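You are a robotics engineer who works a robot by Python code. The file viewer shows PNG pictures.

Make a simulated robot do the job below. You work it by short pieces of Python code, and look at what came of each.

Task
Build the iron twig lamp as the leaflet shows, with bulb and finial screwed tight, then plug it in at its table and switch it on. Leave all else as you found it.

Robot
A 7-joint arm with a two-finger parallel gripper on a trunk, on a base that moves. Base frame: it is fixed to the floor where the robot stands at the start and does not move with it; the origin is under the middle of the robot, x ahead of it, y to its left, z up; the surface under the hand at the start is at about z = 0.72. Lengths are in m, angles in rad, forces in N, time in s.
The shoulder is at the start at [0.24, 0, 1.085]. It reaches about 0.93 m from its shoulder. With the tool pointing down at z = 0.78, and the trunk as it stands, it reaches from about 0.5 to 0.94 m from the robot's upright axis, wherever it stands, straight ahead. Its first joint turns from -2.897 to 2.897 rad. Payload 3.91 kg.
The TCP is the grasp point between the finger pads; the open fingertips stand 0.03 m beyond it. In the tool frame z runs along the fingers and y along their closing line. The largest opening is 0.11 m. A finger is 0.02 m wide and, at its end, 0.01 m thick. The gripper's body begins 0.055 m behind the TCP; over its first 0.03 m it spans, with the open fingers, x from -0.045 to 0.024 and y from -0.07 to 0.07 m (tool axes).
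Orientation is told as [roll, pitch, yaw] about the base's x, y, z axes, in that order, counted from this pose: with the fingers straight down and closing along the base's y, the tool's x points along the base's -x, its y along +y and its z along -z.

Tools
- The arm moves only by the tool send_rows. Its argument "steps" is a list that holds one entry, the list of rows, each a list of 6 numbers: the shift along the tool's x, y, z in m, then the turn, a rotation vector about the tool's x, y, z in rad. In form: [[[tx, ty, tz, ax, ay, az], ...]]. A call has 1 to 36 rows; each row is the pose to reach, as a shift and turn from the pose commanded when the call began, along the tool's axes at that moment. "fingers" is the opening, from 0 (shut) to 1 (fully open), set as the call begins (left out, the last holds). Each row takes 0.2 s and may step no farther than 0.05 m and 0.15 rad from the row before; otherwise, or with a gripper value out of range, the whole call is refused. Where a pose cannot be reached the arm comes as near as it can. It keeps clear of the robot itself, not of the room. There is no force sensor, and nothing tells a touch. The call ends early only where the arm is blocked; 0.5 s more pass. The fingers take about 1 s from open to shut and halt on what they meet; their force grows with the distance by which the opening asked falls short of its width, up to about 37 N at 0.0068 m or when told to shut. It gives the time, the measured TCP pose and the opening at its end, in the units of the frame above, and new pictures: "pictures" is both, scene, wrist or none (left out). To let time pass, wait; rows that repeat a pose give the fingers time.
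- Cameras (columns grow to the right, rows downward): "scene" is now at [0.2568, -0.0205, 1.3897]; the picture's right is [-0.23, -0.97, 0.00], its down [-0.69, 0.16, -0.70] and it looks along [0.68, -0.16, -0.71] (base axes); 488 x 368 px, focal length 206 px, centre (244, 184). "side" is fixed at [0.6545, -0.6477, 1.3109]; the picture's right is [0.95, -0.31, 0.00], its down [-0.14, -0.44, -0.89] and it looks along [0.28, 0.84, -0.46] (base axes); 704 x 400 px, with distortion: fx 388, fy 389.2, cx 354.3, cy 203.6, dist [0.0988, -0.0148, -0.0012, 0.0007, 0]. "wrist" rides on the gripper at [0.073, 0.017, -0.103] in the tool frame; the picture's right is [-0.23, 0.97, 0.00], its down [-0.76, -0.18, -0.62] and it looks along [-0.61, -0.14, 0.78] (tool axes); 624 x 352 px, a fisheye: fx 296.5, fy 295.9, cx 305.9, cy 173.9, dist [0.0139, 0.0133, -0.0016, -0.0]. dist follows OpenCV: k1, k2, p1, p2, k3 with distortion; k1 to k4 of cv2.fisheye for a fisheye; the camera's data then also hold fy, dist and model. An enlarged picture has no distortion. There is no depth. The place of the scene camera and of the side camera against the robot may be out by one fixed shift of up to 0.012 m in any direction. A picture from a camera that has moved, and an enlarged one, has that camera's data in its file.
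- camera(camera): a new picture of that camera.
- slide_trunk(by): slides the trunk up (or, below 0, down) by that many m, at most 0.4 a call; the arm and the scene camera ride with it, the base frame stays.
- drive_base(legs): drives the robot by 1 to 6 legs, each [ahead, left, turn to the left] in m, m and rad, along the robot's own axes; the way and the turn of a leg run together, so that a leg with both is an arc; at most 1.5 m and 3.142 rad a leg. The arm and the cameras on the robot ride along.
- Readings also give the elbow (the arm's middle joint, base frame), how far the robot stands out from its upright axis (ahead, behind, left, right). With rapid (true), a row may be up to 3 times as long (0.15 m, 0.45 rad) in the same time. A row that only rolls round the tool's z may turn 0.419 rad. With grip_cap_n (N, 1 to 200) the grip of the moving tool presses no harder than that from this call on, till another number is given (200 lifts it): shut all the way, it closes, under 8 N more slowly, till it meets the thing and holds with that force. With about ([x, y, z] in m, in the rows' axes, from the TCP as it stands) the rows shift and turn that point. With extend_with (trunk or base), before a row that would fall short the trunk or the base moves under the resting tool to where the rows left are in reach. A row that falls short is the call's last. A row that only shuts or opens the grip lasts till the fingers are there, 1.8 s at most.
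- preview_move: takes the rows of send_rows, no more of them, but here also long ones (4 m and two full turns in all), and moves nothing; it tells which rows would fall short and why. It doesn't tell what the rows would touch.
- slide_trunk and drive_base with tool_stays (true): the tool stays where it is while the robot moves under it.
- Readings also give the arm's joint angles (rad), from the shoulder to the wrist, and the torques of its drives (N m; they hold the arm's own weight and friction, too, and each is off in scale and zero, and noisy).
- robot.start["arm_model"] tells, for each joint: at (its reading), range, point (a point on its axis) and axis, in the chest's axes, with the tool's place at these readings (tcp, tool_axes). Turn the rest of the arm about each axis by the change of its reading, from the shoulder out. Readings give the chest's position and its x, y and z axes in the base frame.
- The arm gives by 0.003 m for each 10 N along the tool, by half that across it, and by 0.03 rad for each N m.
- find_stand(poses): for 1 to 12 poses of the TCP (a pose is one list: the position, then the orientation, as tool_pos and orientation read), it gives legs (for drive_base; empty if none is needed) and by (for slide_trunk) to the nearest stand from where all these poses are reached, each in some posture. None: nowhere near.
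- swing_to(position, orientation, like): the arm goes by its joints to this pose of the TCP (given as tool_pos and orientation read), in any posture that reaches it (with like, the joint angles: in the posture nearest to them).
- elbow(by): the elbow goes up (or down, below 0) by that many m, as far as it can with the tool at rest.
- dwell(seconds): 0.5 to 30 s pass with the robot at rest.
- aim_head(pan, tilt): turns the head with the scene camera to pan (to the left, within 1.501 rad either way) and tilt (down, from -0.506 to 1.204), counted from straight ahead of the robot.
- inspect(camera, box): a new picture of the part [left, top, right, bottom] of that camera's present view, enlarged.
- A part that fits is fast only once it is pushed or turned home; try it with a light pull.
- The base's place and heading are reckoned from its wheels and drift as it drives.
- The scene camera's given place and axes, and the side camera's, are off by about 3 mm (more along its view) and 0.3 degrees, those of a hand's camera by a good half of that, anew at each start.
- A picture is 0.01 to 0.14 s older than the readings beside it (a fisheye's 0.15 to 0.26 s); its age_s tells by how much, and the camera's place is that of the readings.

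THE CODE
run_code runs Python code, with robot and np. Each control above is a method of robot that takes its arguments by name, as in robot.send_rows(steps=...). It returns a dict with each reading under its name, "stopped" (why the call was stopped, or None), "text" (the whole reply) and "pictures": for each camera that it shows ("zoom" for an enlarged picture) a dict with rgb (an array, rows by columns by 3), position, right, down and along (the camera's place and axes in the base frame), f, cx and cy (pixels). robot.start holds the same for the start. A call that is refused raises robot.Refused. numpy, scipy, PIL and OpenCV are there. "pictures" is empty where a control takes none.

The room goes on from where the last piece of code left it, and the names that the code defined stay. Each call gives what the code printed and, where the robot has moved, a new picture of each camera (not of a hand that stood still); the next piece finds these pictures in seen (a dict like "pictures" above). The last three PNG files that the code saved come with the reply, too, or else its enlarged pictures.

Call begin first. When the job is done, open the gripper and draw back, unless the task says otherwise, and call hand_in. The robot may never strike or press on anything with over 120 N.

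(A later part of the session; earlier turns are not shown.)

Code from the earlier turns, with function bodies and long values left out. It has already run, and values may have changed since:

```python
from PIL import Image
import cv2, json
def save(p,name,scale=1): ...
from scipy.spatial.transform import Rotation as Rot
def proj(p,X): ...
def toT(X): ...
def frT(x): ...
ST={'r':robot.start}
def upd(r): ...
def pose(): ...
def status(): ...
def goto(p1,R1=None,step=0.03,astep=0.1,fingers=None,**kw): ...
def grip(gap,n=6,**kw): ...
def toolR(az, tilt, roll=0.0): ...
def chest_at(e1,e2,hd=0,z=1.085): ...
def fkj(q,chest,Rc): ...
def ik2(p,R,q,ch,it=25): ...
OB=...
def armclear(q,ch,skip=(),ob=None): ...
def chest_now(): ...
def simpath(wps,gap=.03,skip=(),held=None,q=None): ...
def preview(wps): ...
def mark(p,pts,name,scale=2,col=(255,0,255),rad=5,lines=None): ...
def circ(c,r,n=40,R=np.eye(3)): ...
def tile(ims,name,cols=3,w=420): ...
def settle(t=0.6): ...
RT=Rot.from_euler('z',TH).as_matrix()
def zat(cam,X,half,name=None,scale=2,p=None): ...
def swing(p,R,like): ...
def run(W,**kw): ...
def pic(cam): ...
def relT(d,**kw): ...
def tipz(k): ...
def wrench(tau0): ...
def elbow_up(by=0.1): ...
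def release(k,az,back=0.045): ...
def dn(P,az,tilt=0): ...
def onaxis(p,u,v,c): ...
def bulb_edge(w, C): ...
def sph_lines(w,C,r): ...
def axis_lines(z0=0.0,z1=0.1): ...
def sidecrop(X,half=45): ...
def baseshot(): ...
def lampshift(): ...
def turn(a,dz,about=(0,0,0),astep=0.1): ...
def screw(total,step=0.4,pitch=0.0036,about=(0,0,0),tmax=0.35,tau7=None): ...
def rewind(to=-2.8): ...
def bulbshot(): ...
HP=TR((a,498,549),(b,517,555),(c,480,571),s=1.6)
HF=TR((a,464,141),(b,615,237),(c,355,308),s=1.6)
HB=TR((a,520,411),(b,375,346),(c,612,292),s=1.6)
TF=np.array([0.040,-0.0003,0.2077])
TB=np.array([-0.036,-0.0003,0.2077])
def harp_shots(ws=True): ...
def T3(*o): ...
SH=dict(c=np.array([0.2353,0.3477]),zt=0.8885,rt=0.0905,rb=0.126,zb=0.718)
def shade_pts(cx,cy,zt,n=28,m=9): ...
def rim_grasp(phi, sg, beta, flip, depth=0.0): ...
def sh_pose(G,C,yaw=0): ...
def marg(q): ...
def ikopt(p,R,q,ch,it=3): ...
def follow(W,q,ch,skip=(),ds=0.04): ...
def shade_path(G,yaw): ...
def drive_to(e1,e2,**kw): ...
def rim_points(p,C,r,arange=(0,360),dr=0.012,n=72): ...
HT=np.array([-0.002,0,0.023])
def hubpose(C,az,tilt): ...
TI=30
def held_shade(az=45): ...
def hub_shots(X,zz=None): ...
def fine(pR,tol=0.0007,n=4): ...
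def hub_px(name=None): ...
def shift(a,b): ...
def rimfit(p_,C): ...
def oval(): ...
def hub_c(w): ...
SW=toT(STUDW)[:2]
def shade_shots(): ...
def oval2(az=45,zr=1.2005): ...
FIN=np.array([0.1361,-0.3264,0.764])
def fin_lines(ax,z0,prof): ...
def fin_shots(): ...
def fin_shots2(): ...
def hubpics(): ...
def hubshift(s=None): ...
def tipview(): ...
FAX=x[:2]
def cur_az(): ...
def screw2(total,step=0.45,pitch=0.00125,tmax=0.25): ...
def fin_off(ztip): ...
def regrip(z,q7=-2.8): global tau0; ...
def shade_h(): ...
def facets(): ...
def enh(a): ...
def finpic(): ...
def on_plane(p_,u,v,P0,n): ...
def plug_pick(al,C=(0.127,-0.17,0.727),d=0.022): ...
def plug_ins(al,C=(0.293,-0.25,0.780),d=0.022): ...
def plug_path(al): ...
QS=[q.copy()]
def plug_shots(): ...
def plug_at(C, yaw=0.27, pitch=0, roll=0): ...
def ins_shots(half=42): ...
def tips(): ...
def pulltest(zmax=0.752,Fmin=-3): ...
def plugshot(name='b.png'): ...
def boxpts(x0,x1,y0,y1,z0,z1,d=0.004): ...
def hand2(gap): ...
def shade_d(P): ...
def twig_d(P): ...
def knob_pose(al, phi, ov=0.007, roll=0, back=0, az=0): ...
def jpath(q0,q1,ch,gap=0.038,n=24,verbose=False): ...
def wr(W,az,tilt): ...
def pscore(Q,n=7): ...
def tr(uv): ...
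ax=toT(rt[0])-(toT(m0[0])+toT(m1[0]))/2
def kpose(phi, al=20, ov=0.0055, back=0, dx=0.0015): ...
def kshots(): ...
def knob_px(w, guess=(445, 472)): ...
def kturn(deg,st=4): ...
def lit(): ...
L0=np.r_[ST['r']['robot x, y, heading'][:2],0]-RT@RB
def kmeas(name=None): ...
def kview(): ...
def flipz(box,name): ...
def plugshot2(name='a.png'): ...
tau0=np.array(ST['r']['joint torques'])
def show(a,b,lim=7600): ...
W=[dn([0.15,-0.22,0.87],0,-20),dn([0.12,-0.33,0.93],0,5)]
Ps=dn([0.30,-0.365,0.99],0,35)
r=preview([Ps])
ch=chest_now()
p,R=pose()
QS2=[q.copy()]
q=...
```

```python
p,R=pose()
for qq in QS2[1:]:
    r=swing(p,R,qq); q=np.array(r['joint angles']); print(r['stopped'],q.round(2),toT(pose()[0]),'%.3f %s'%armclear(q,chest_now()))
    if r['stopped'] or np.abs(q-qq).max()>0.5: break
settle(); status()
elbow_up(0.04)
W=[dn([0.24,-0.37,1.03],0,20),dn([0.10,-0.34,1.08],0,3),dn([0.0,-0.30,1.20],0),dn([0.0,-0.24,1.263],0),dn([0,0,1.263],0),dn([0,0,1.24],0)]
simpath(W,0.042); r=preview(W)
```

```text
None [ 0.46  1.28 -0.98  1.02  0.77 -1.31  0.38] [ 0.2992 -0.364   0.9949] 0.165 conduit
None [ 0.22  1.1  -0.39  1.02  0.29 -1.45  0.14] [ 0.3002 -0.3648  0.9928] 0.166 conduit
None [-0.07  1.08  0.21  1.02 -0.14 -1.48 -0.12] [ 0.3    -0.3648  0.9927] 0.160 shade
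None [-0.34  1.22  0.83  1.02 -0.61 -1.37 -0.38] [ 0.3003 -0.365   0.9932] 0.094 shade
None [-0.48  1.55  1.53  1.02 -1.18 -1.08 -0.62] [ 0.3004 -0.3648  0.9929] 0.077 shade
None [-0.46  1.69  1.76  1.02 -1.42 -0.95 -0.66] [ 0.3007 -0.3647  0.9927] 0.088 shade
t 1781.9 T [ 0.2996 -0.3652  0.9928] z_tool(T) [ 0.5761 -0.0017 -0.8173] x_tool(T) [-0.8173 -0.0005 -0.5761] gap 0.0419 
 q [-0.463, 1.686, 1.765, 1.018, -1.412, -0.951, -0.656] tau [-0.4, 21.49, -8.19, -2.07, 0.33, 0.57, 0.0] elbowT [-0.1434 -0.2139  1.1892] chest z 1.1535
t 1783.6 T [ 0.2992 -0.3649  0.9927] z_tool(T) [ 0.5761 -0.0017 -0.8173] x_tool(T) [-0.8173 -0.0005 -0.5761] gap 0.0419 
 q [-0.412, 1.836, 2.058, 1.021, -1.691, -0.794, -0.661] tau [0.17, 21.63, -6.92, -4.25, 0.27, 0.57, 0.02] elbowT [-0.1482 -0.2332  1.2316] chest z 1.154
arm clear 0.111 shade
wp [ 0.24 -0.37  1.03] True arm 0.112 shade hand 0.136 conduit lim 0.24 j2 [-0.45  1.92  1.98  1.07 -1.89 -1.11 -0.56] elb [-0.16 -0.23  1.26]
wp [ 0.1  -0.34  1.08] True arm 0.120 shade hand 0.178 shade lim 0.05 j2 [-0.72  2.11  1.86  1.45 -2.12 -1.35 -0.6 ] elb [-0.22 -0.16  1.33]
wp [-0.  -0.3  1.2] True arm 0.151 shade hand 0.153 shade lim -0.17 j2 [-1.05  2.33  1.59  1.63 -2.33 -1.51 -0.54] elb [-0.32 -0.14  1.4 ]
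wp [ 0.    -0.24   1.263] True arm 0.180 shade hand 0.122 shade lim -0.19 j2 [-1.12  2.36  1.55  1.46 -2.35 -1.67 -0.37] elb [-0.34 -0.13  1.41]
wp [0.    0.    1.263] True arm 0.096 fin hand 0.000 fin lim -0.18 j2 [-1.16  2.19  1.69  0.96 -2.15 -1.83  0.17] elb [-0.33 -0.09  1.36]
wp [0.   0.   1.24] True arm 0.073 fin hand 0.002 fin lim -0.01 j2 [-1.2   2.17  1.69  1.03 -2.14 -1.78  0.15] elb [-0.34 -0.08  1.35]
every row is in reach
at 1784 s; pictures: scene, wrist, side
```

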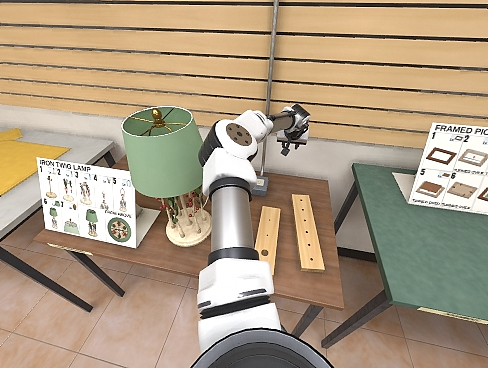

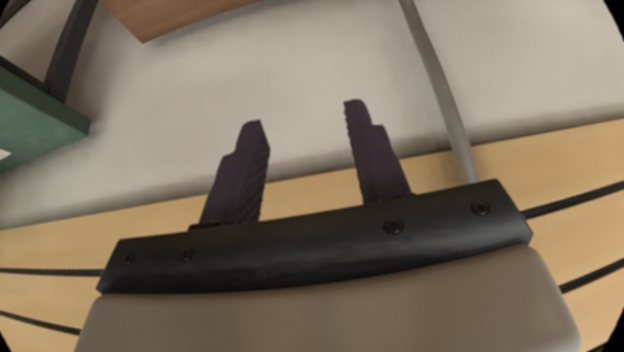

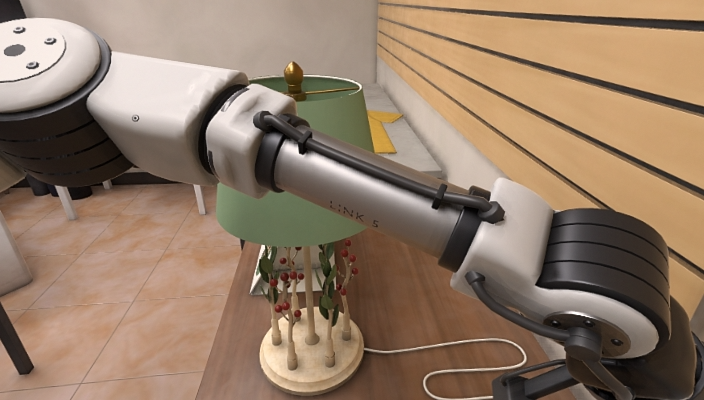

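```python
W=[dn([0.24,-0.37,1.03],0,20),dn([0.10,-0.34,1.08],0,3),dn([0.0,-0.30,1.20],0),dn([0.0,-0.22,1.274],0),dn([0,0,1.274],0)]
r=preview(W)
def runc(W,step=0.02,astep=0.08,skip=(),lim=0.035):
    for p,R in W:
        r=goto(p,R,step,astep); q=np.array(ST['r']['joint angles'],float); a=armclear(q,chest_now(),skip)
        if r['stopped'] or a[0]<lim or np.linalg.norm(pose()[0]-p)>0.01: print('halt',a,r['stopped']); settle(); status(); return False
    settle(); status(); print(a); return True
if 'every row is in reach' in r['text']:
    if runc(W):
        f1=zat('wrist',frT([0,0,1.215]),45); mark(f1,[frT([0,0,1.232]),frT([0,0,1.196])],'a.png',1.3,lines=[circ(frT([0,0,1.2185]),.0126),circ(frT([0,0,1.196]),.012)])
        s=hubpics(); print(hubshift(s),shade_h(),lampshift())
```

```text
every row is in reach
t 1794.3 T [-0.0017 -0.      1.2776] z_tool(T) [ 0.001  0.    -1.   ] x_tool(T) [-1.     -0.0016 -0.001 ] gap 0.0419 
 q [-1.141, 2.03, 1.358, 0.929, -1.84, -2.002, 0.113] tau [-0.07, 18.91, -6.55, -1.52, 0.0, 0.04, 0.01] elbowT [-0.3209 -0.0694  1.3224] chest z 1.1566
(np.float64(0.10959017400085982), 'fin')
(-6, -8) 237 [(0, 0), (0, 0), (0, 0)]
at 1794 s; pictures: scene, wrist, side, a.png
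```

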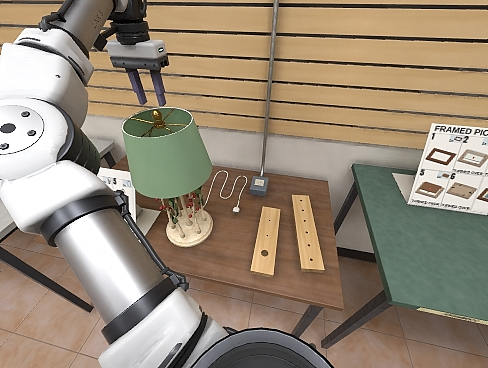

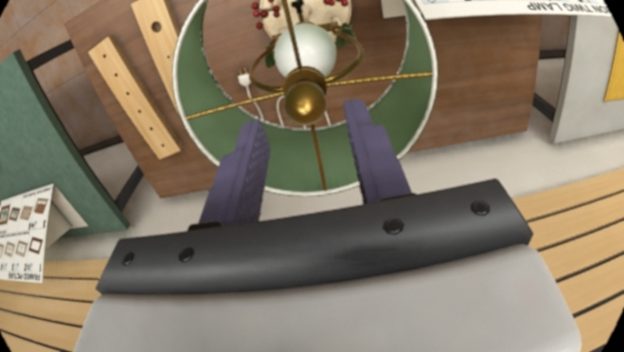

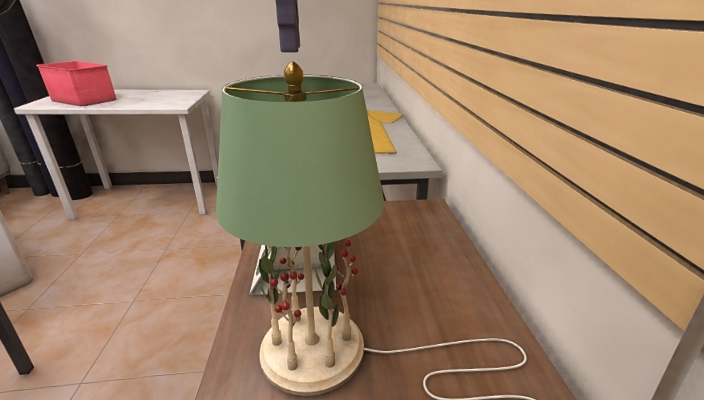

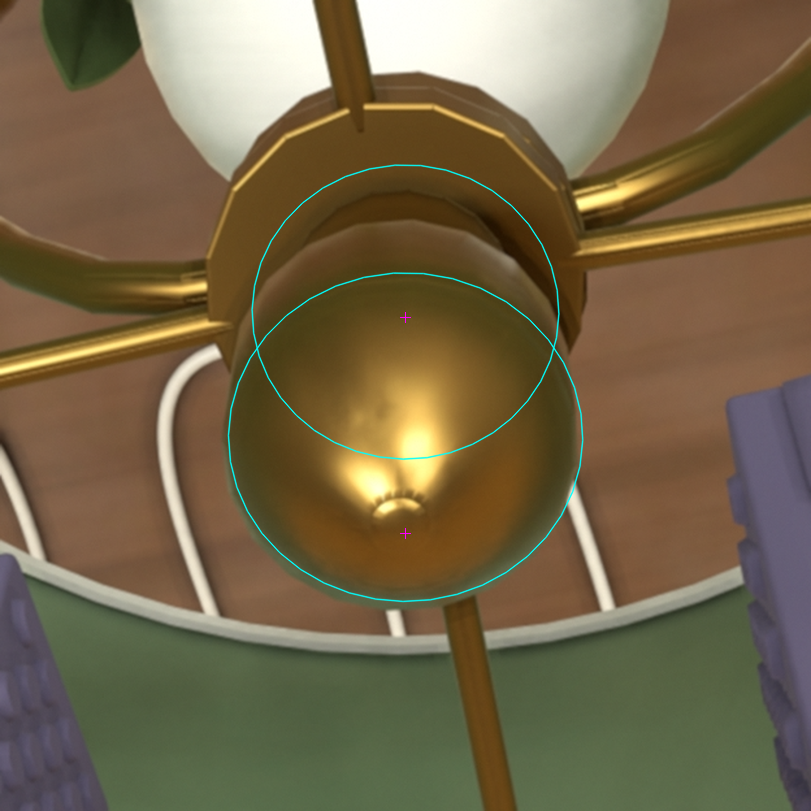

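```python
FAX=np.array([0.0,0.0])
run([dn([0,0,1.25],0)],step=0.008); elbow_up(0.02)
SREF=hubpics()
regrip(1.2318,q7=2.8)
ims=[facets()['rgb']]
for k in range(12):
    R_0=pose()[1]; r=turn(-0.004,0,(0,0,0.03)); print(k,'tau7',r['joint torques'][6],ST['r']['joint torques'][6],'q7',ST['r']['joint angles'][6],hubshift())
ims.append(facets()['rgb']); tile(ims,'a.png',2,500)
```

```text
t 1796.1 T [0.0002 0.0003 1.2478] z_tool(T) [ 0.001  0.    -1.   ] x_tool(T) [-1.     -0.0016 -0.001 ] gap 0.0419 
 q [-1.178, 1.998, 1.377, 1.014, -1.852, -1.948, 0.077] tau [-0.26, 19.62, -6.95, -1.76, -0.01, 0.05, -0.06] elbowT [-0.325  -0.0605  1.3127] chest z 1.1549
arm clear 0.080 fin
t 1797.3 T [ 0.0006 -0.0008  1.2478] z_tool(T) [-0.001 -0.001 -1.   ] x_tool(T) [-1.      0.0004  0.001 ] gap 0.0419 
 q [-1.189, 2.058, 1.482, 1.014, -1.953, -1.89, 0.098] tau [-0.06, 18.14, -7.02, -2.29, -0.01, -0.02, -0.04] elbowT [-0.3315 -0.066   1.3296] chest z 1.1551
arm clear 0.080 fin
off [-0.0019 -0.0003  0.0015] (np.float64(313.5), np.int64(445))
off [-0.0002 -0.      0.0011] (np.float64(312.0), np.int64(426))
t 1805.6 T [-0.0015 -0.0012  1.2309] z_tool(T) [-0.0035  0.0028 -1.    ] x_tool(T) [ 0.9043  0.427  -0.002 ] gap 0.0398 
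 q [-1.194, 1.93, 1.306, 1.072, -1.778, -1.967, 2.744] tau [-0.15, 19.05, -7.3, -1.15, -0.05, 0.1, 0.0] elbowT [-0.3299 -0.0497  1.2894] chest z 1.157
free (0, 0)
0.0235 (0, 0) [-0.8445 -1.2364 -0.3078]
0 tau7 -0.03 0.0 q7 2.744 (0, 0)
1 tau7 -0.26 -0.2 q7 2.738 (1, 0)
2 tau7 -0.14 -0.06 q7 2.737 (1, 0)
3 tau7 -0.21 -0.13 q7 2.73 (1, 1)
4 tau7 -0.09 0.05 q7 2.724 (-8, -14)
5 tau7 0.01 -0.01 q7 2.717 (0, -10)
6 tau7 0.01 0.02 q7 2.717 (0, -9)
7 tau7 -0.01 0.05 q7 2.709 (7, 2)
8 tau7 0.02 0.05 q7 2.709 (7, 2)
9 tau7 -0.08 -0.09 q7 2.704 (10, 2)
10 tau7 -0.1 -0.06 q7 2.702 (10, 2)
11 tau7 -0.2 -0.15 q7 2.697 (11, 7)
at 1821 s; pictures: scene, wrist, side, a.png
```

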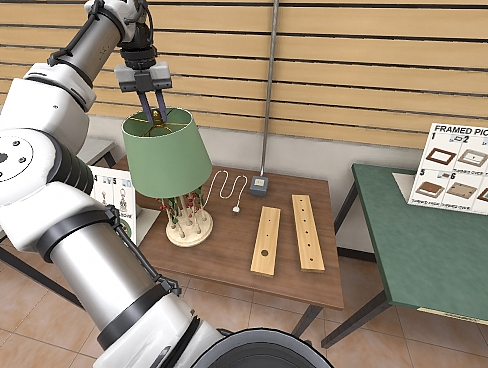

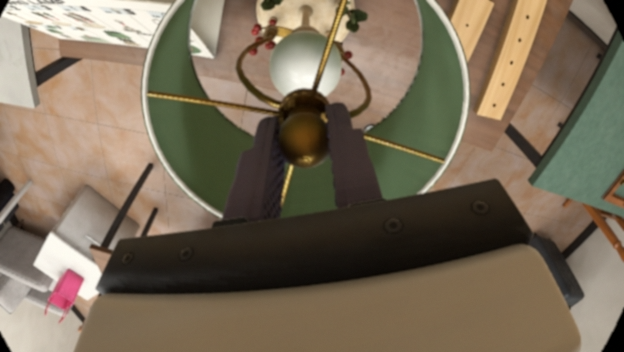

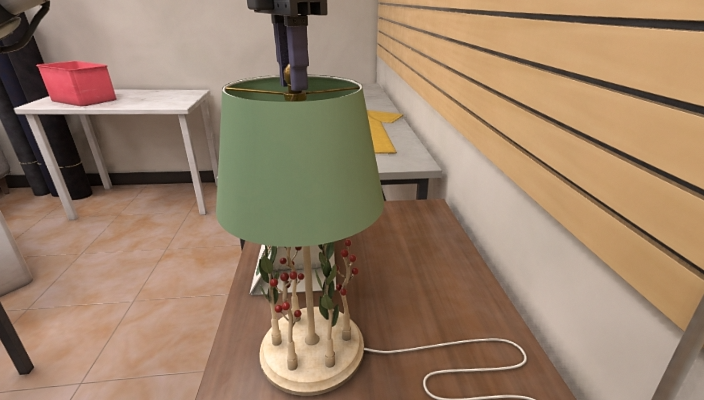

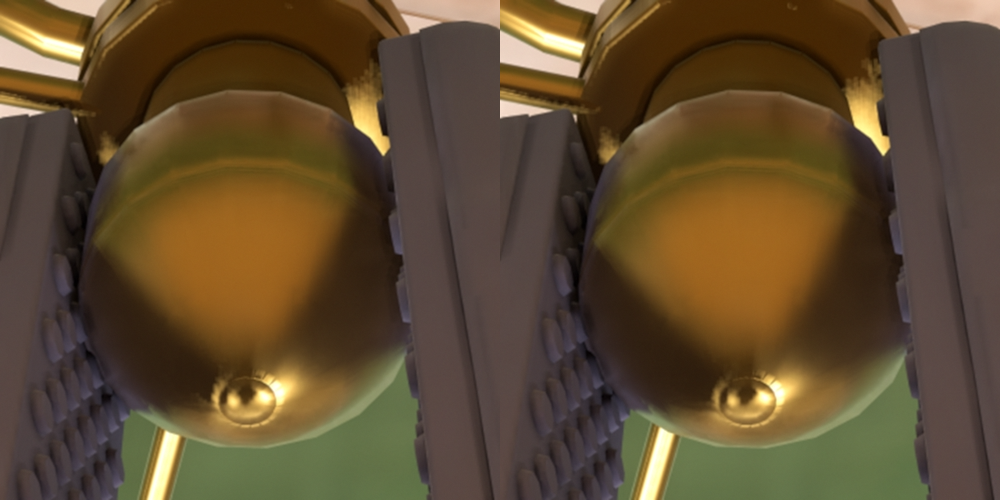

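```python
ims=[facets()['rgb']]
for k in range(8):
    R_0=pose()[1]; r=turn(-0.008 if k<4 else -0.04,0,(0,0,0.03)); print(k,'tau7',r['joint torques'][6],ST['r']['joint torques'][6],'q7',ST['r']['joint angles'][6],hubshift(),lampshift(),wrench(tau0).round(1))
    if k in (3,7): ims.append(facets()['rgb'])
tile(ims,'a.png',3,420)
```

```text
0 tau7 -0.17 -0.2 q7 2.688 (4, 8) [(0, 0), (0, 0), (0, 0)] [-1.6 -1.8 -3. ]
1 tau7 -0.22 -0.16 q7 2.683 (8, 7) [(0, 0), (0, 0), (0, 0)] [-0.9 -1.6 -2.9]
2 tau7 -0.24 -0.13 q7 2.679 (10, 7) [(0, 0), (0, 0), (0, 0)] [-0.4 -0.8 -3. ]
3 tau7 -0.27 -0.27 q7 2.674 (13, 7) [(0, 0), (0, 0), (0, 0)] [-5.3 -3.3 -3.2]
4 tau7 -0.2 -0.12 q7 2.63 (12, 7) [(0, 0), (0, 0), (0, 0)] [-1.9 -1.5 -2.9]
5 tau7 -0.24 -0.16 q7 2.587 (10, 6) [(0, 0), (0, 0), (0, 0)] [-2.8 -1.7 -2.8]
6 tau7 -0.25 -0.2 q7 2.545 (7, 6) [(0, 0), (0, 0), (0, 0)] [ 0.6 -0.3 -2.9]
7 tau7 -0.34 -0.22 q7 2.506 (11, 5) [(0, 0), (0, 0), (0, 0)] [ 0.6 -0.7 -2.6]
at 1828 s; pictures: scene, wrist, side, a.png
```

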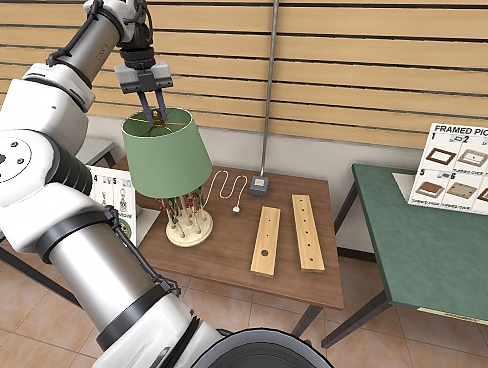

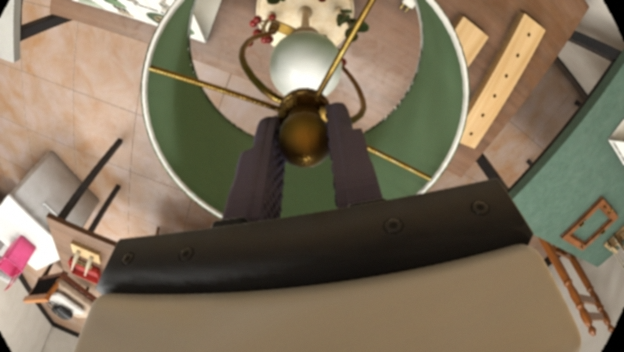

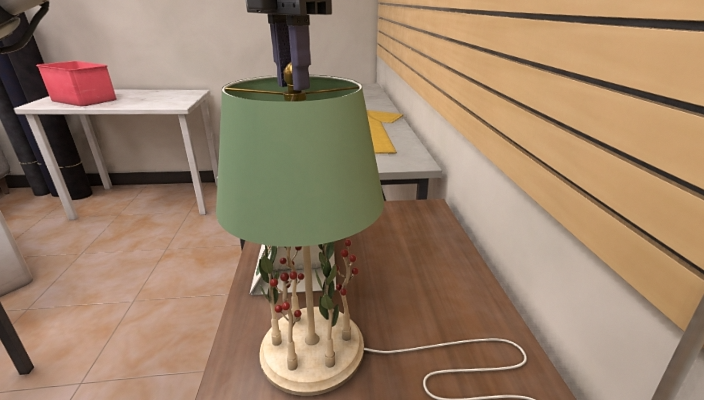

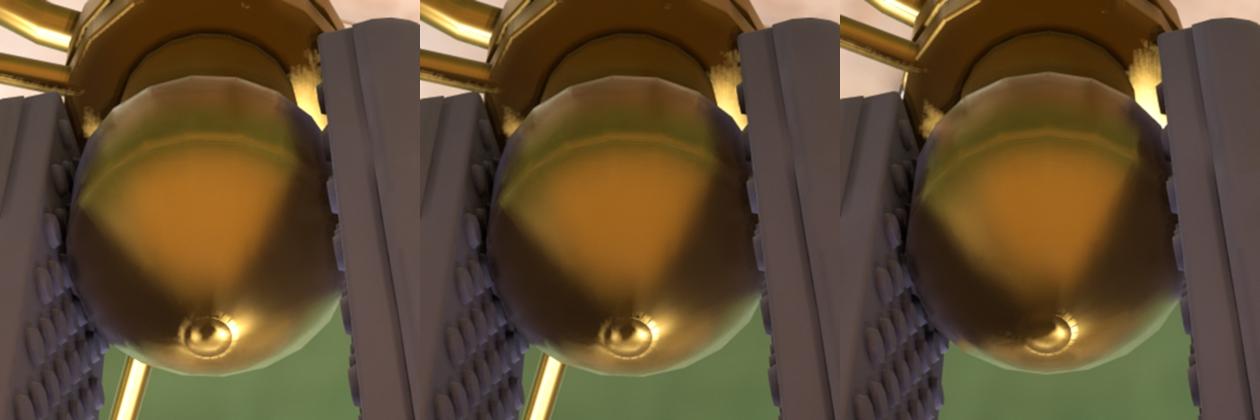

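```python
ims=[facets()['rgb']]
for k in range(6):
    r=turn(-0.2,0,(0,0,0.03),astep=0.05 if k<3 else 0.2); t7=ST['r']['joint torques'][6]
    print(k,'tau7',r['joint torques'][6],t7,'q7',ST['r']['joint angles'][6],hubshift(),lampshift(),wrench(tau0).round(1),toT(pose()[0]),shade_h())
    ims.append(facets()['rgb'])
    if abs(t7)<0.06 or max(abs(x_) for l_ in lampshift() for x_ in l_)>2: break
Image.fromarray(np.vstack([cv2.resize(enh(x[60:200]),None,fx=1.4,fy=1.4,interpolation=cv2.INTER_CUBIC) for x in ims])).save('a.png')
```

```text
0 tau7 -0.22 -0.14 q7 2.304 (15, 8) [(0, 0), (0, 0), (0, 0)] [-3.5 -2.7 -3. ] [-0.0009  0.0001  1.2315] 237
1 tau7 -0.33 -0.15 q7 2.115 (48, -124) [(0, 0), (0, 0), (0, 0)] [-3.1 -2.7 -2.9] [-0.0015  0.0004  1.2318] 237
2 tau7 -0.17 -0.09 q7 1.909 (47, -125) [(0, 0), (0, 0), (0, 0)] [-3.4 -2.9 -0.2] [-0.0018 -0.      1.2318] 237
3 tau7 -0.26 -0.17 q7 1.712 (45, -125) [(0, 0), (0, 0), (0, 0)] [-3.7 -2.8 -1.3] [-0.0023  0.0008  1.2305] 237
4 tau7 -0.28 -0.16 q7 1.515 (42, -135) [(0, 0), (0, 0), (0, 0)] [-4.1 -3.7 -0.5] [-0.0024  0.0011  1.2306] 237
5 tau7 -0.12 -0.13 q7 1.319 (217, 121) [(0, 0), (0, 0), (0, 0)] [-6.3 -5.  -0.5] [-0.0022  0.0009  1.2305] 237
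at 1837 s; pictures: scene, wrist, side, a.png
```

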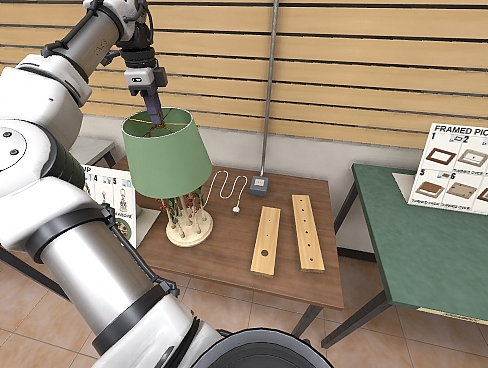

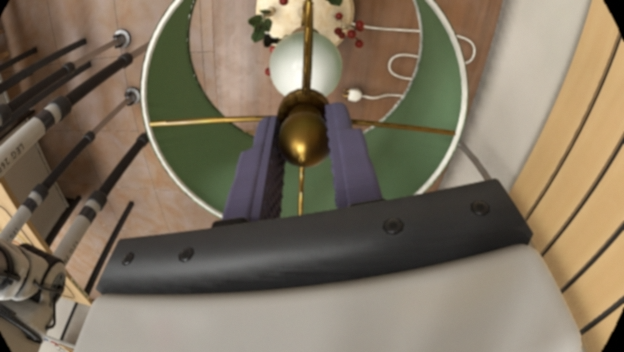

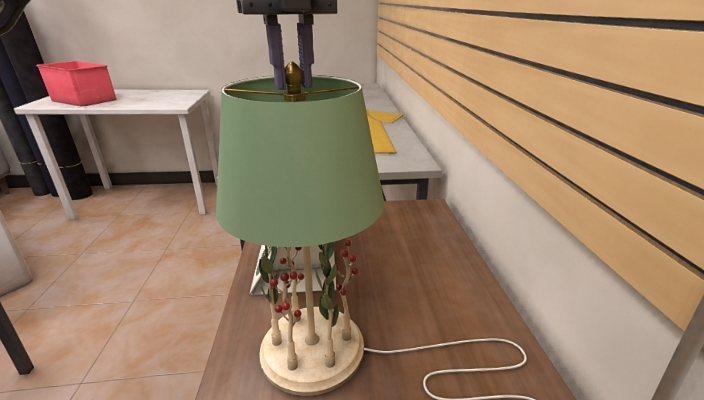

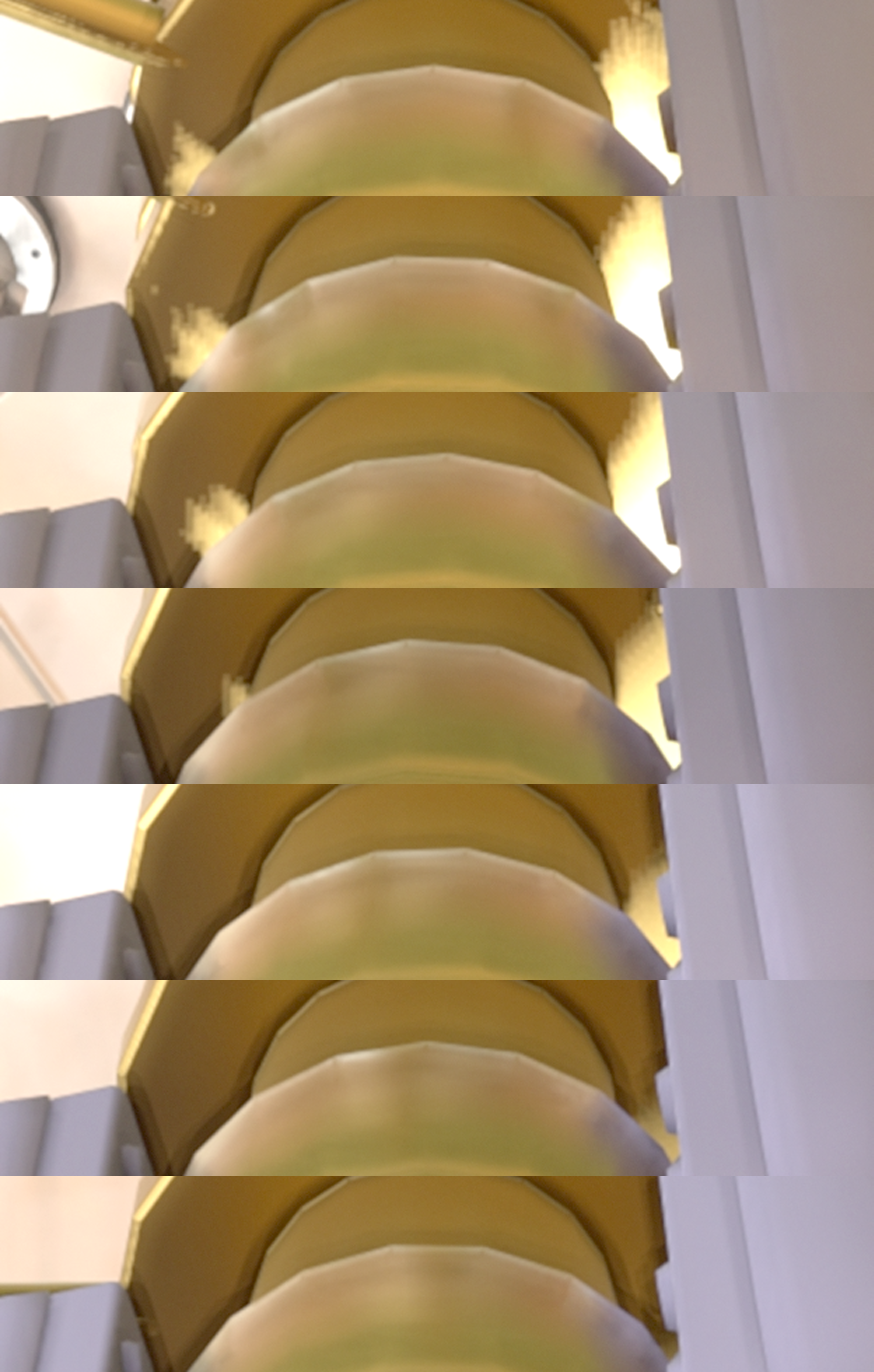

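```python
turn(0.008,0,(0,0,0.03)); relT([0,0,-0.0015]); print(wrench(tau0))
grip(0.04,6); settle(); print(shade_h(),lampshift())
run([dn([0,0,1.2318],cur_az())],step=0.003)
rewind(0.1); status(); print(cur_az())
p,R=pose()
w=zat('wrist',frT([0,0,1.0]),48); mark(w,[frT([0,s_,1.008]) for s_ in (-.038,.038)],'a.png',1.5)
def maxz(stand,tilt):
    ch=chest_at(*stand,0,1.166); sh=toT(ch[0]+ch[1]@[0.1,0,0]); az=np.degrees(np.arctan2(-sh[1],-sh[0]))
    best=None
    for z in np.arange(1.26,1.46,0.01):
        R=toolR(az,tilt); ok_=False
        q,ok=ik2(frT([0,0,z]),R,np.array([-1.1,2.1,1.5,1.0,-2.0,-1.9,0.]),ch,60)
        if not ok: break
        for d in (1,-1):
            qq=q.copy()
            for k in range(25):
                if marg(qq).min()>0.0: ok_=True; break
                n=np.linalg.svd(fkj(qq,*ch)[3])[2][-1]; n=n*np.sign(n[2])*d; qq,o_=ik2(frT([0,0,z]),R,qq+0.04*n,ch,6)
            if ok_: break
        if not ok_: break
        best=(round(z,2),qq.round(2))
    return best
for stand in [(-.722,-.351),(-.66,-.25),(-.62,-.15),(-.70,-.1)]:
    for tilt in (0,6,12,18): print(stand,tilt,maxz(stand,tilt))
```

```text
[-4.6213 -3.6307  1.655 ]
236 [(0, 0), (0, 0), (0, 0)]
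t 1842.2 T [0.0004 0.0005 1.2312] z_tool(T) [ 0.0048  0.0015 -1.    ] x_tool(T) [-0.2968  0.9549  0.    ] gap 0.0405 
 q [-1.203, 1.979, 1.386, 1.066, -1.857, -1.913, 1.325] tau [-0.27, 19.03, -6.99, -2.14, -0.03, 0.09, 0.0] elbowT [-0.334  -0.0513  1.304 ] chest z 1.157
arm clear 0.066 fin
t 1844.3 T [-0.0006  0.0014  1.2315] z_tool(T) [ 0.006   0.0007 -1.    ] x_tool(T) [-0.9991  0.0424 -0.006 ] gap 0.0405 
 q [-1.216, 2.032, 1.475, 1.073, -1.944, -1.857, 0.117] tau [-0.12, 18.34, -6.95, -2.5, 0.0, 0.08, 0.05] elbowT [-0.3362 -0.06    1.32  ] chest z 1.1563
-2.431346037783699
(-0.722, -0.351) 0 (np.float64(1.32), array([-1.07,  2.15,  1.56,  0.75, -1.99, -1.99, -0.4 ]))
(-0.722, -0.351) 6 (np.float64(1.35), array([-1.1 ,  2.16,  1.42,  0.77, -1.87, -1.98, -0.42]))
(-0.722, -0.351) 12 (np.float64(1.39), array([-1.07,  2.16,  1.27,  0.73, -1.7 , -2.  , -0.4 ]))
(-0.722, -0.351) 18 (np.float64(1.42), array([-1.07,  2.16,  1.15,  0.74, -1.57, -1.98, -0.4 ]))
(-0.66, -0.25) 0 (np.float64(1.34), array([-1.33,  2.16,  1.23,  1.29, -2.1 , -2.01, -0.71]))
(-0.66, -0.25) 6 (np.float64(1.36), array([-1.36,  2.16,  1.15,  1.31, -2.03, -1.98, -0.72]))
(-0.66, -0.25) 12 (np.float64(1.39), array([-1.35,  2.16,  1.06,  1.3 , -1.94, -1.99, -0.73]))
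(-0.66, -0.25) 18 (np.float64(1.42), array([-1.34,  2.16,  0.97,  1.29, -1.83, -2.  , -0.72]))
(-0.62, -0.15) 0 (np.float64(1.34), array([-1.38,  2.16,  1.06,  1.58, -2.23, -1.98, -0.87]))
(-0.62, -0.15) 6 (np.float64(1.36), array([-1.39,  2.15,  0.98,  1.59, -2.16, -1.98, -0.88]))
(-0.62, -0.15) 12 (np.float64(1.39), array([-1.37,  2.15,  0.89,  1.56, -2.07, -2.  , -0.89]))
(-0.62, -0.15) 18 (np.float64(1.41), array([-1.39,  2.16,  0.84,  1.57, -2.01, -1.97, -0.88]))
(-0.7, -0.1) 0 (np.float64(1.33), array([-1.07,  2.15,  1.2 ,  1.39, -2.13, -1.98, -0.76]))
(-0.7, -0.1) 6 (np.float64(1.36), array([-1.07,  2.15,  1.1 ,  1.38, -2.04, -1.99, -0.77]))
(-0.7, -0.1) 12 (np.float64(1.39), array([-1.08,  2.16,  1.03,  1.37, -1.97, -1.99, -0.76]))
(-0.7, -0.1) 18 (np.float64(1.42), array([-1.06,  2.16,  0.94,  1.35, -1.88, -2.  , -0.76]))
at 1844 s; pictures: scene, wrist, side, a.png
```

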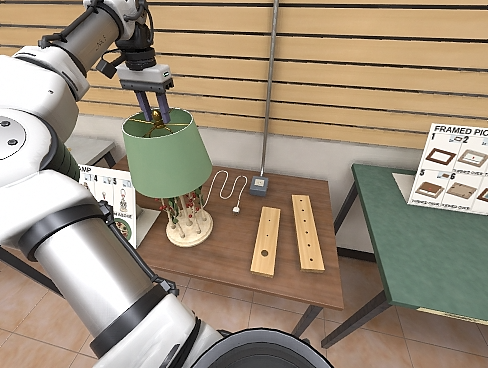

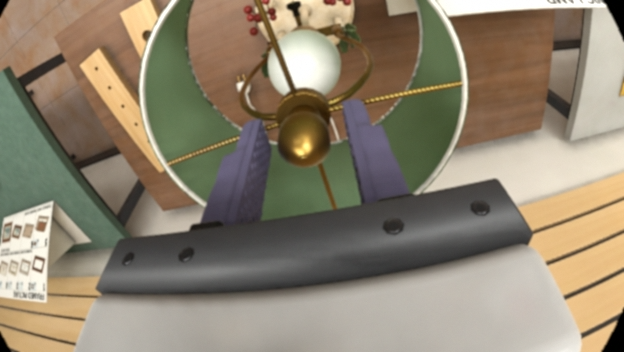

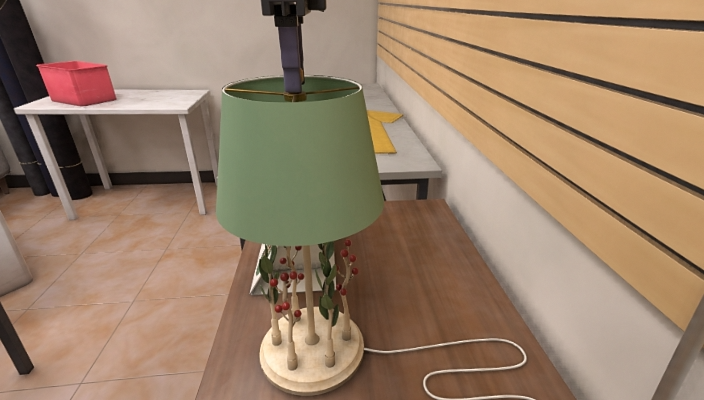

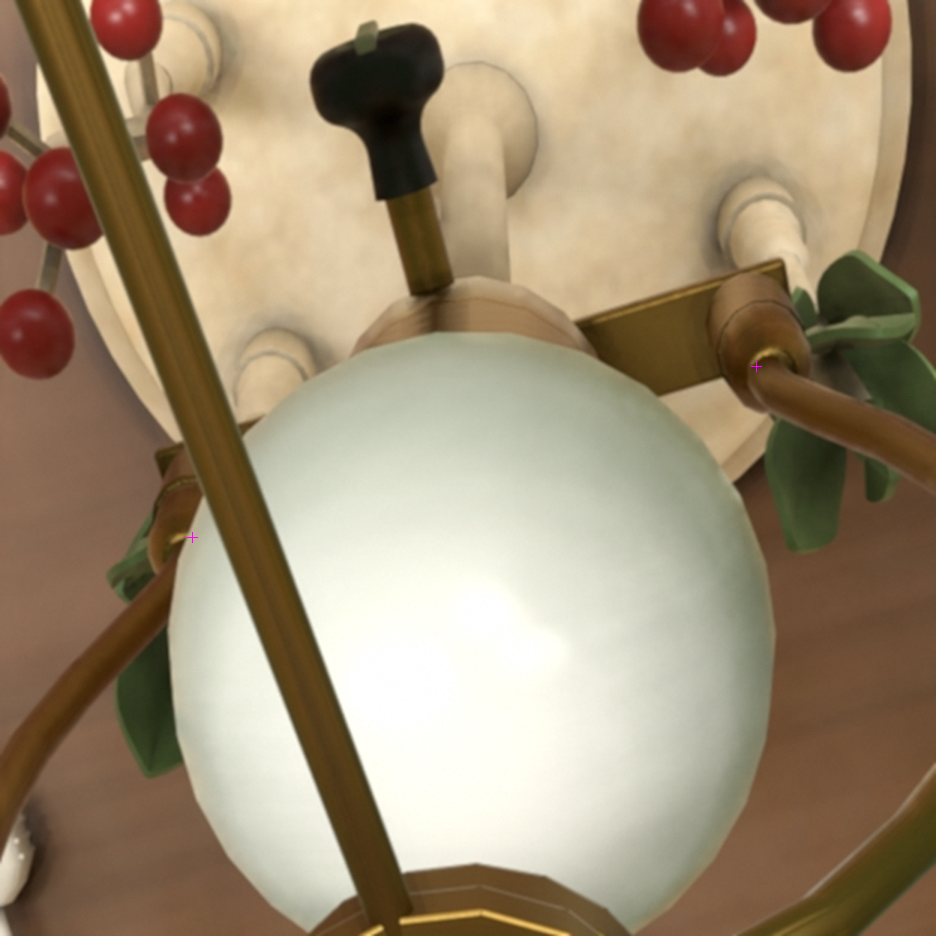

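```python
RGRIP=toolR(8,6); EQ=np.array([0,0,0.0155])   # the finial's widest point in the tool
def apose(E,yaw=0,tilt=0,taz=15,Rg_=None,eq=None):
    Rg_=RGRIP if Rg_ is None else Rg_; eq=EQ if eq is None else eq
    axis=RT@np.array([np.sin(np.radians(taz)),-np.cos(np.radians(taz)),0])
    R=Rot.from_rotvec(axis*np.radians(tilt)).as_matrix()@Rot.from_euler('z',np.radians(yaw)).as_matrix()@Rg_
    return frT(E)-R@eq,R
# held points: shade and harp, in the tool
Pa=np.vstack([OB['shade'],OB['harp'],np.array([[0,s_,z,.0046] for s_ in (-.038,.038) for z in (1.02,1.012)]),np.array([[0,s_,z,.002] for s_ in (-.038,.038) for z in (1.0,.99)])])
pg_,Rg_=apose([0,0,1.2185]); HELD=np.c_[(Pa[:,:3]@RT.T+L0-pg_)@Rg_,Pa[:,3]]
OB['bulb']=np.array([[0,0,1.105,.031],[0,0,1.075,.022],[0,0,1.055,.017]]); OB['sidecam']=np.array([[0.034,-0.543,1.31,.045]])
SK=('shade','shadetop','harp','fin','sock')
WL=[apose([0,0,1.256]),apose([0.03,0,1.272],0,3),apose([0.03,0,1.368],0,10,25),apose([0.02,-0.20,1.36],0,10,25),apose([0.03,-0.27,1.20],-45,0),apose([0.051,-0.326,1.03],-90,0),apose([0.051,-0.326,0.975],-90,0)]
q=simpath([apose([0,0,1.2185])],0.024,skip=SK); simpath(WL,0.024,skip=SK,held=HELD,q=q)
r=preview([apose([0,0,1.2185])]+WL)
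WL2=WL[:4]+[apose([0.03,-0.27,1.20],45,0),apose([0.051,-0.326,1.03],90,0),apose([0.051,-0.326,0.975],90,0)]
simpath(WL2[3:],0.024,skip=SK,held=HELD,q=q); r=preview([apose([0,0,1.2185])]+WL2)
```

```text
wp [-0.002 -0.     1.234] True arm 0.161 bulb hand 0.066 bulb lim 0.12 j2 [-1.29  2.04  1.44  1.17 -1.96 -1.75 -0.09] elb [-0.36 -0.05  1.32]
wp [-0.002 -0.     1.271] True arm 0.181 bulb hand 0.012 bulb lim 0.08 j2 [-1.25  2.09  1.43  1.06 -1.97 -1.82 -0.05] elb [-0.35 -0.06  1.34]
wp [ 0.028 -0.     1.287] True arm 0.207 bulb hand 0.013 bulb lim 0.07 j2 [-1.15  2.09  1.45  0.93 -1.94 -1.81 -0.01] elb [-0.32 -0.08  1.34]
wp [ 0.026 -0.001  1.383] True arm 0.234 bulb hand 0.021 bulb lim -0.05 j2 [-1.04  2.22  1.44  0.67 -1.9  -1.86  0.11] elb [-0.31 -0.12  1.38]
wp [ 0.016 -0.201  1.375] True arm 0.286 sidecam hand 0.041 bulb lim -0.15 j2 [-1.14  2.31  1.29  1.27 -2.08 -1.77 -0.46] elb [-0.35 -0.13  1.41]
wp [ 0.029 -0.269  1.215] True arm 0.192 sidecam hand 0.062 bulb lim -0.12 j2 [-1.04  2.03  1.33  1.54 -2.04 -1.69  0.05] elb [-0.29 -0.09  1.32]
wp [ 0.051 -0.324  1.045] True arm 0.138 sidecam hand 0.080 table lim 0.17 j2 [-0.92  1.74  1.49  1.65 -1.82 -1.55  0.69] elb [-0.24 -0.09  1.22]
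wp [ 0.051 -0.324  0.99 ] True arm 0.143 sidecam hand 0.025 table lim 0.44 j2 [-0.92  1.68  1.57  1.68 -1.74 -1.48  0.68] elb [-0.24 -0.08  1.19]
every row is in reach
wp [ 0.016 -0.201  1.375] True arm 0.174 bulb hand -0.023 bulb lim -0.15 j2 [-1.14  2.31  1.28  1.27 -2.08 -1.77 -0.46] elb [-0.34 -0.13  1.41]
wp [ 0.029 -0.271  1.215] True arm 0.168 sidecam hand 0.060 bulb lim -0.15 j2 [-1.02  2.28  1.57  1.54 -2.17 -1.58 -1.44] elb [-0.31 -0.13  1.39]
wp [ 0.051 -0.328  1.045] True arm 0.094 sidecam hand 0.080 table lim -0.11 j2 [-0.75  2.17  1.94  1.64 -2.11 -1.31 -2.38] elb [-0.24 -0.16  1.35]
wp [ 0.051 -0.328  0.99 ] True arm 0.101 sidecam hand 0.025 table lim 0.01 j2 [-0.73  2.1   2.01  1.66 -2.04 -1.22 -2.43] elb [-0.22 -0.16  1.33]
every row is in reach
at 1844 s; pictures: scene, wrist, side
```

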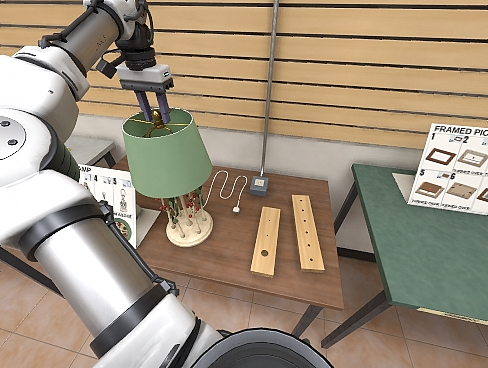

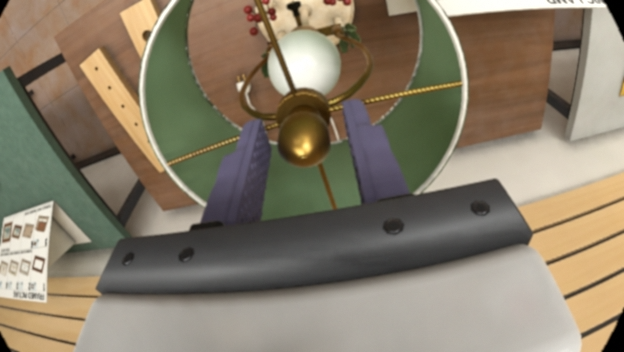

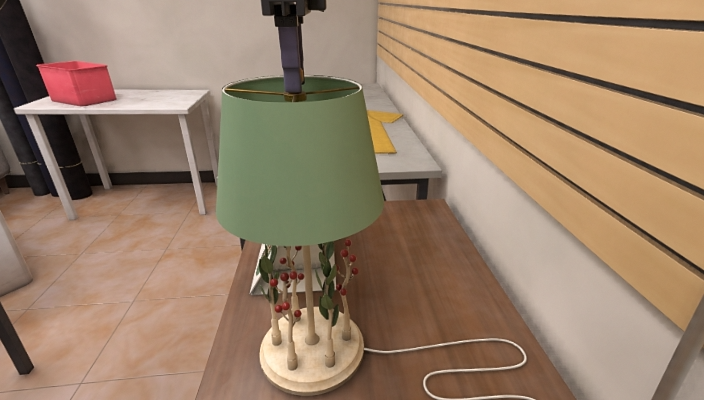

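```python
run([dn([0,0,1.236],45)],astep=0.1); run([dn([0,0,1.2245],45)],step=0.004)
def topview():
    w=pic('wrist'); g=np.linspace(-0.1,0.1,500); X,Y=np.meshgrid(g[::-1],g[::-1]); P=np.c_[Y.ravel(),X.ravel(),np.full(X.size,1.199)]@RT.T+L0
    uv=proj(w,P).reshape(500,500,2).astype(np.float32)-0.5
    im=cv2.remap(w['rgb'],uv[...,0],uv[...,1],cv2.INTER_CUBIC); cv2.line(im,(250,0),(250,500),(255,0,255),1); cv2.line(im,(0,250),(500,250),(255,0,255),1); return im
ims=[topview()]; tau0=np.array(ST['r']['joint torques'])
turn(-np.radians(14),0); print(cur_az(),ST['r']['joint torques'][6])
for k in range(8):
    r=turn(-np.radians(1.5),0); t7=ST['r']['joint torques'][6]; print('az %.1f'%cur_az(),r['joint torques'][6],t7,shade_h())
    if k==3: ims.append(topview())
    if abs(t7)>0.09 and abs(r['joint torques'][6])>0.09: break
ims.append(topview()); tile(ims,'a.png',3,460)
```

```text
t 1847.0 T [ 0.0009 -0.0019  1.235 ] z_tool(T) [-0.0049  0.0007 -1.    ] x_tool(T) [-0.7112 -0.703   0.003 ] gap 0.0405 
 q [-1.206, 2.08, 1.548, 1.056, -2.012, -1.834, -0.684] tau [-0.19, 17.97, -7.04, -3.44, -0.03, 0.01, 0.0] elbowT [-0.3363 -0.0632  1.3311] chest z 1.1568
arm clear 0.068 fin
t 1848.5 T [-0.0007  0.0001  1.2253] z_tool(T) [-0.0021  0.0021 -1.    ] x_tool(T) [-0.7042 -0.71    0.    ] gap 0.0405 
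 q [-1.218, 2.075, 1.564, 1.082, -2.019, -1.808, -0.696] tau [-0.15, 18.09, -7.24, -3.44, -0.07, 0.04, 0.0] elbowT [-0.344  -0.0637  1.3317] chest z 1.1581
arm clear 0.059 fin
59.218912718292884 0.07
az 60.6 0.01 -0.03 236
az 62.1 -0.02 -0.01 233
az 63.5 0.0 0.0 232
az 65.1 0.0 0.01 229
az 66.6 -0.09 -0.03 227
az 68.0 -0.05 0.0 227
az 69.6 -0.03 0.0 229
az 71.1 0.03 0.0 233
at 1858 s; pictures: scene, wrist, side, a.png
```

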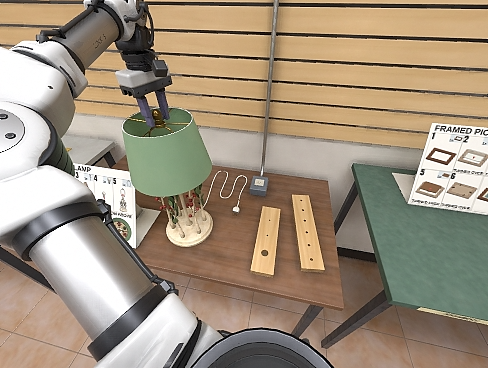

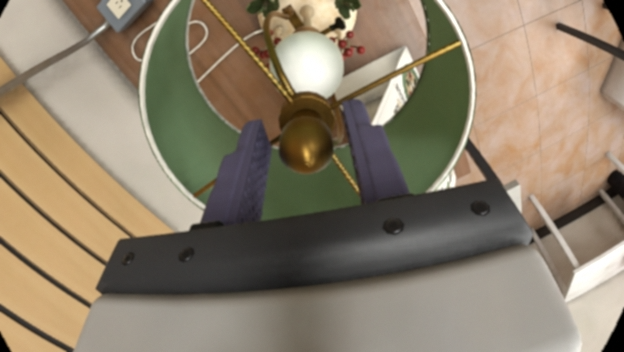

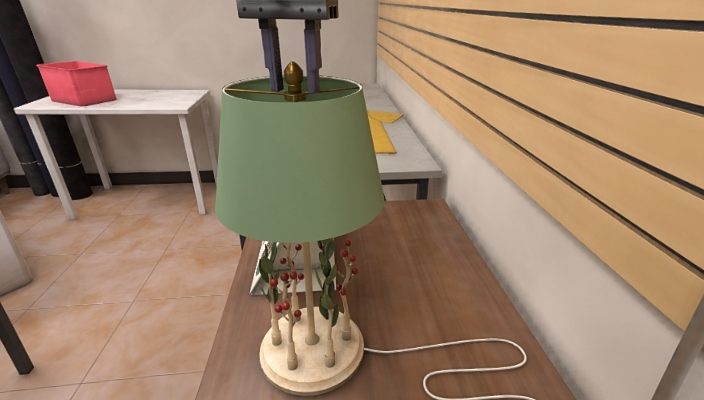

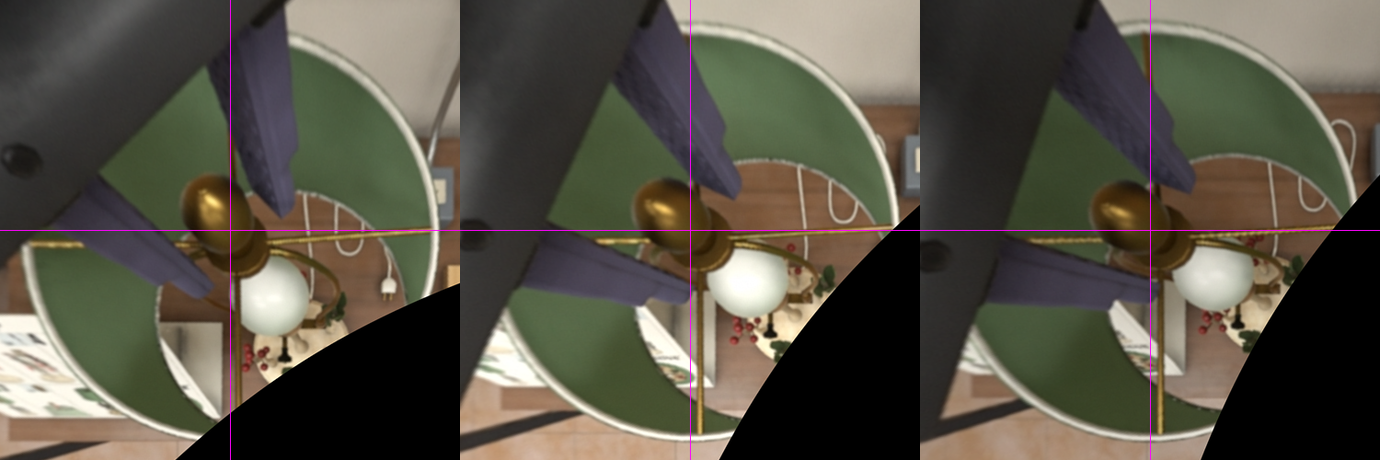

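```python
turn(np.radians(26),0); print(cur_az(),shade_h())
run([dn([0,0,1.238],45)],step=0.004); settle(2); print(shade_h()); ims=[topview()]
tg=apose([0,0,1.2185]); run([tg],step=0.004,astep=0.08); fine(tg,tol=0.0008,n=2); print(shade_h())
def ashots(name='a.png'):
    p,R=pose(); E=p+R@EQ; Xs=p+R@(RGRIP.T@(np.array([0,0,-0.205])+RT@np.array([-0.004,0.002,0]))+EQ)
    w=zat('wrist',Xs,48); save(w,name,1.5); return w
p,R=pose(); w=zat('wrist',p+R@EQ,50); mark(w,[p+R@EQ],'b.png',1.3,lines=[circ(p+R@EQ,.0126)])
w=ashots()
```

```text
45.46792563515313 235
t 1861.4 T [-0.0009 -0.0021  1.2379] z_tool(T) [ 0.0042  0.0014 -1.    ] x_tool(T) [-0.7063 -0.7079 -0.004 ] gap 0.0406 
 q [-1.208, 2.047, 1.484, 1.058, -1.96, -1.864, -0.705] tau [-0.35, 18.53, -7.24, -2.57, -0.03, 0.02, -0.01] elbowT [-0.3363 -0.0617  1.3249] chest z 1.1566
arm clear 0.070 fin
235
t 1866.2 T [-0.0022  0.0004  1.2352] z_tool(T) [ 0.0972  0.004  -0.9953] x_tool(T) [-0.9864 -0.1325 -0.0968] gap 0.0406 
 q [-1.281, 1.998, 1.384, 1.157, -1.906, -1.799, -0.098] tau [-0.31, 17.87, -7.61, -2.31, 0.0, 0.1, -0.02] elbowT [-0.3571 -0.0458  1.3107] chest z 1.1565
arm clear 0.067 fin
fine err [-0.0005 -0.0001  0.0004]
235
at 1868 s; pictures: scene, wrist, side, b.png, a.png
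```

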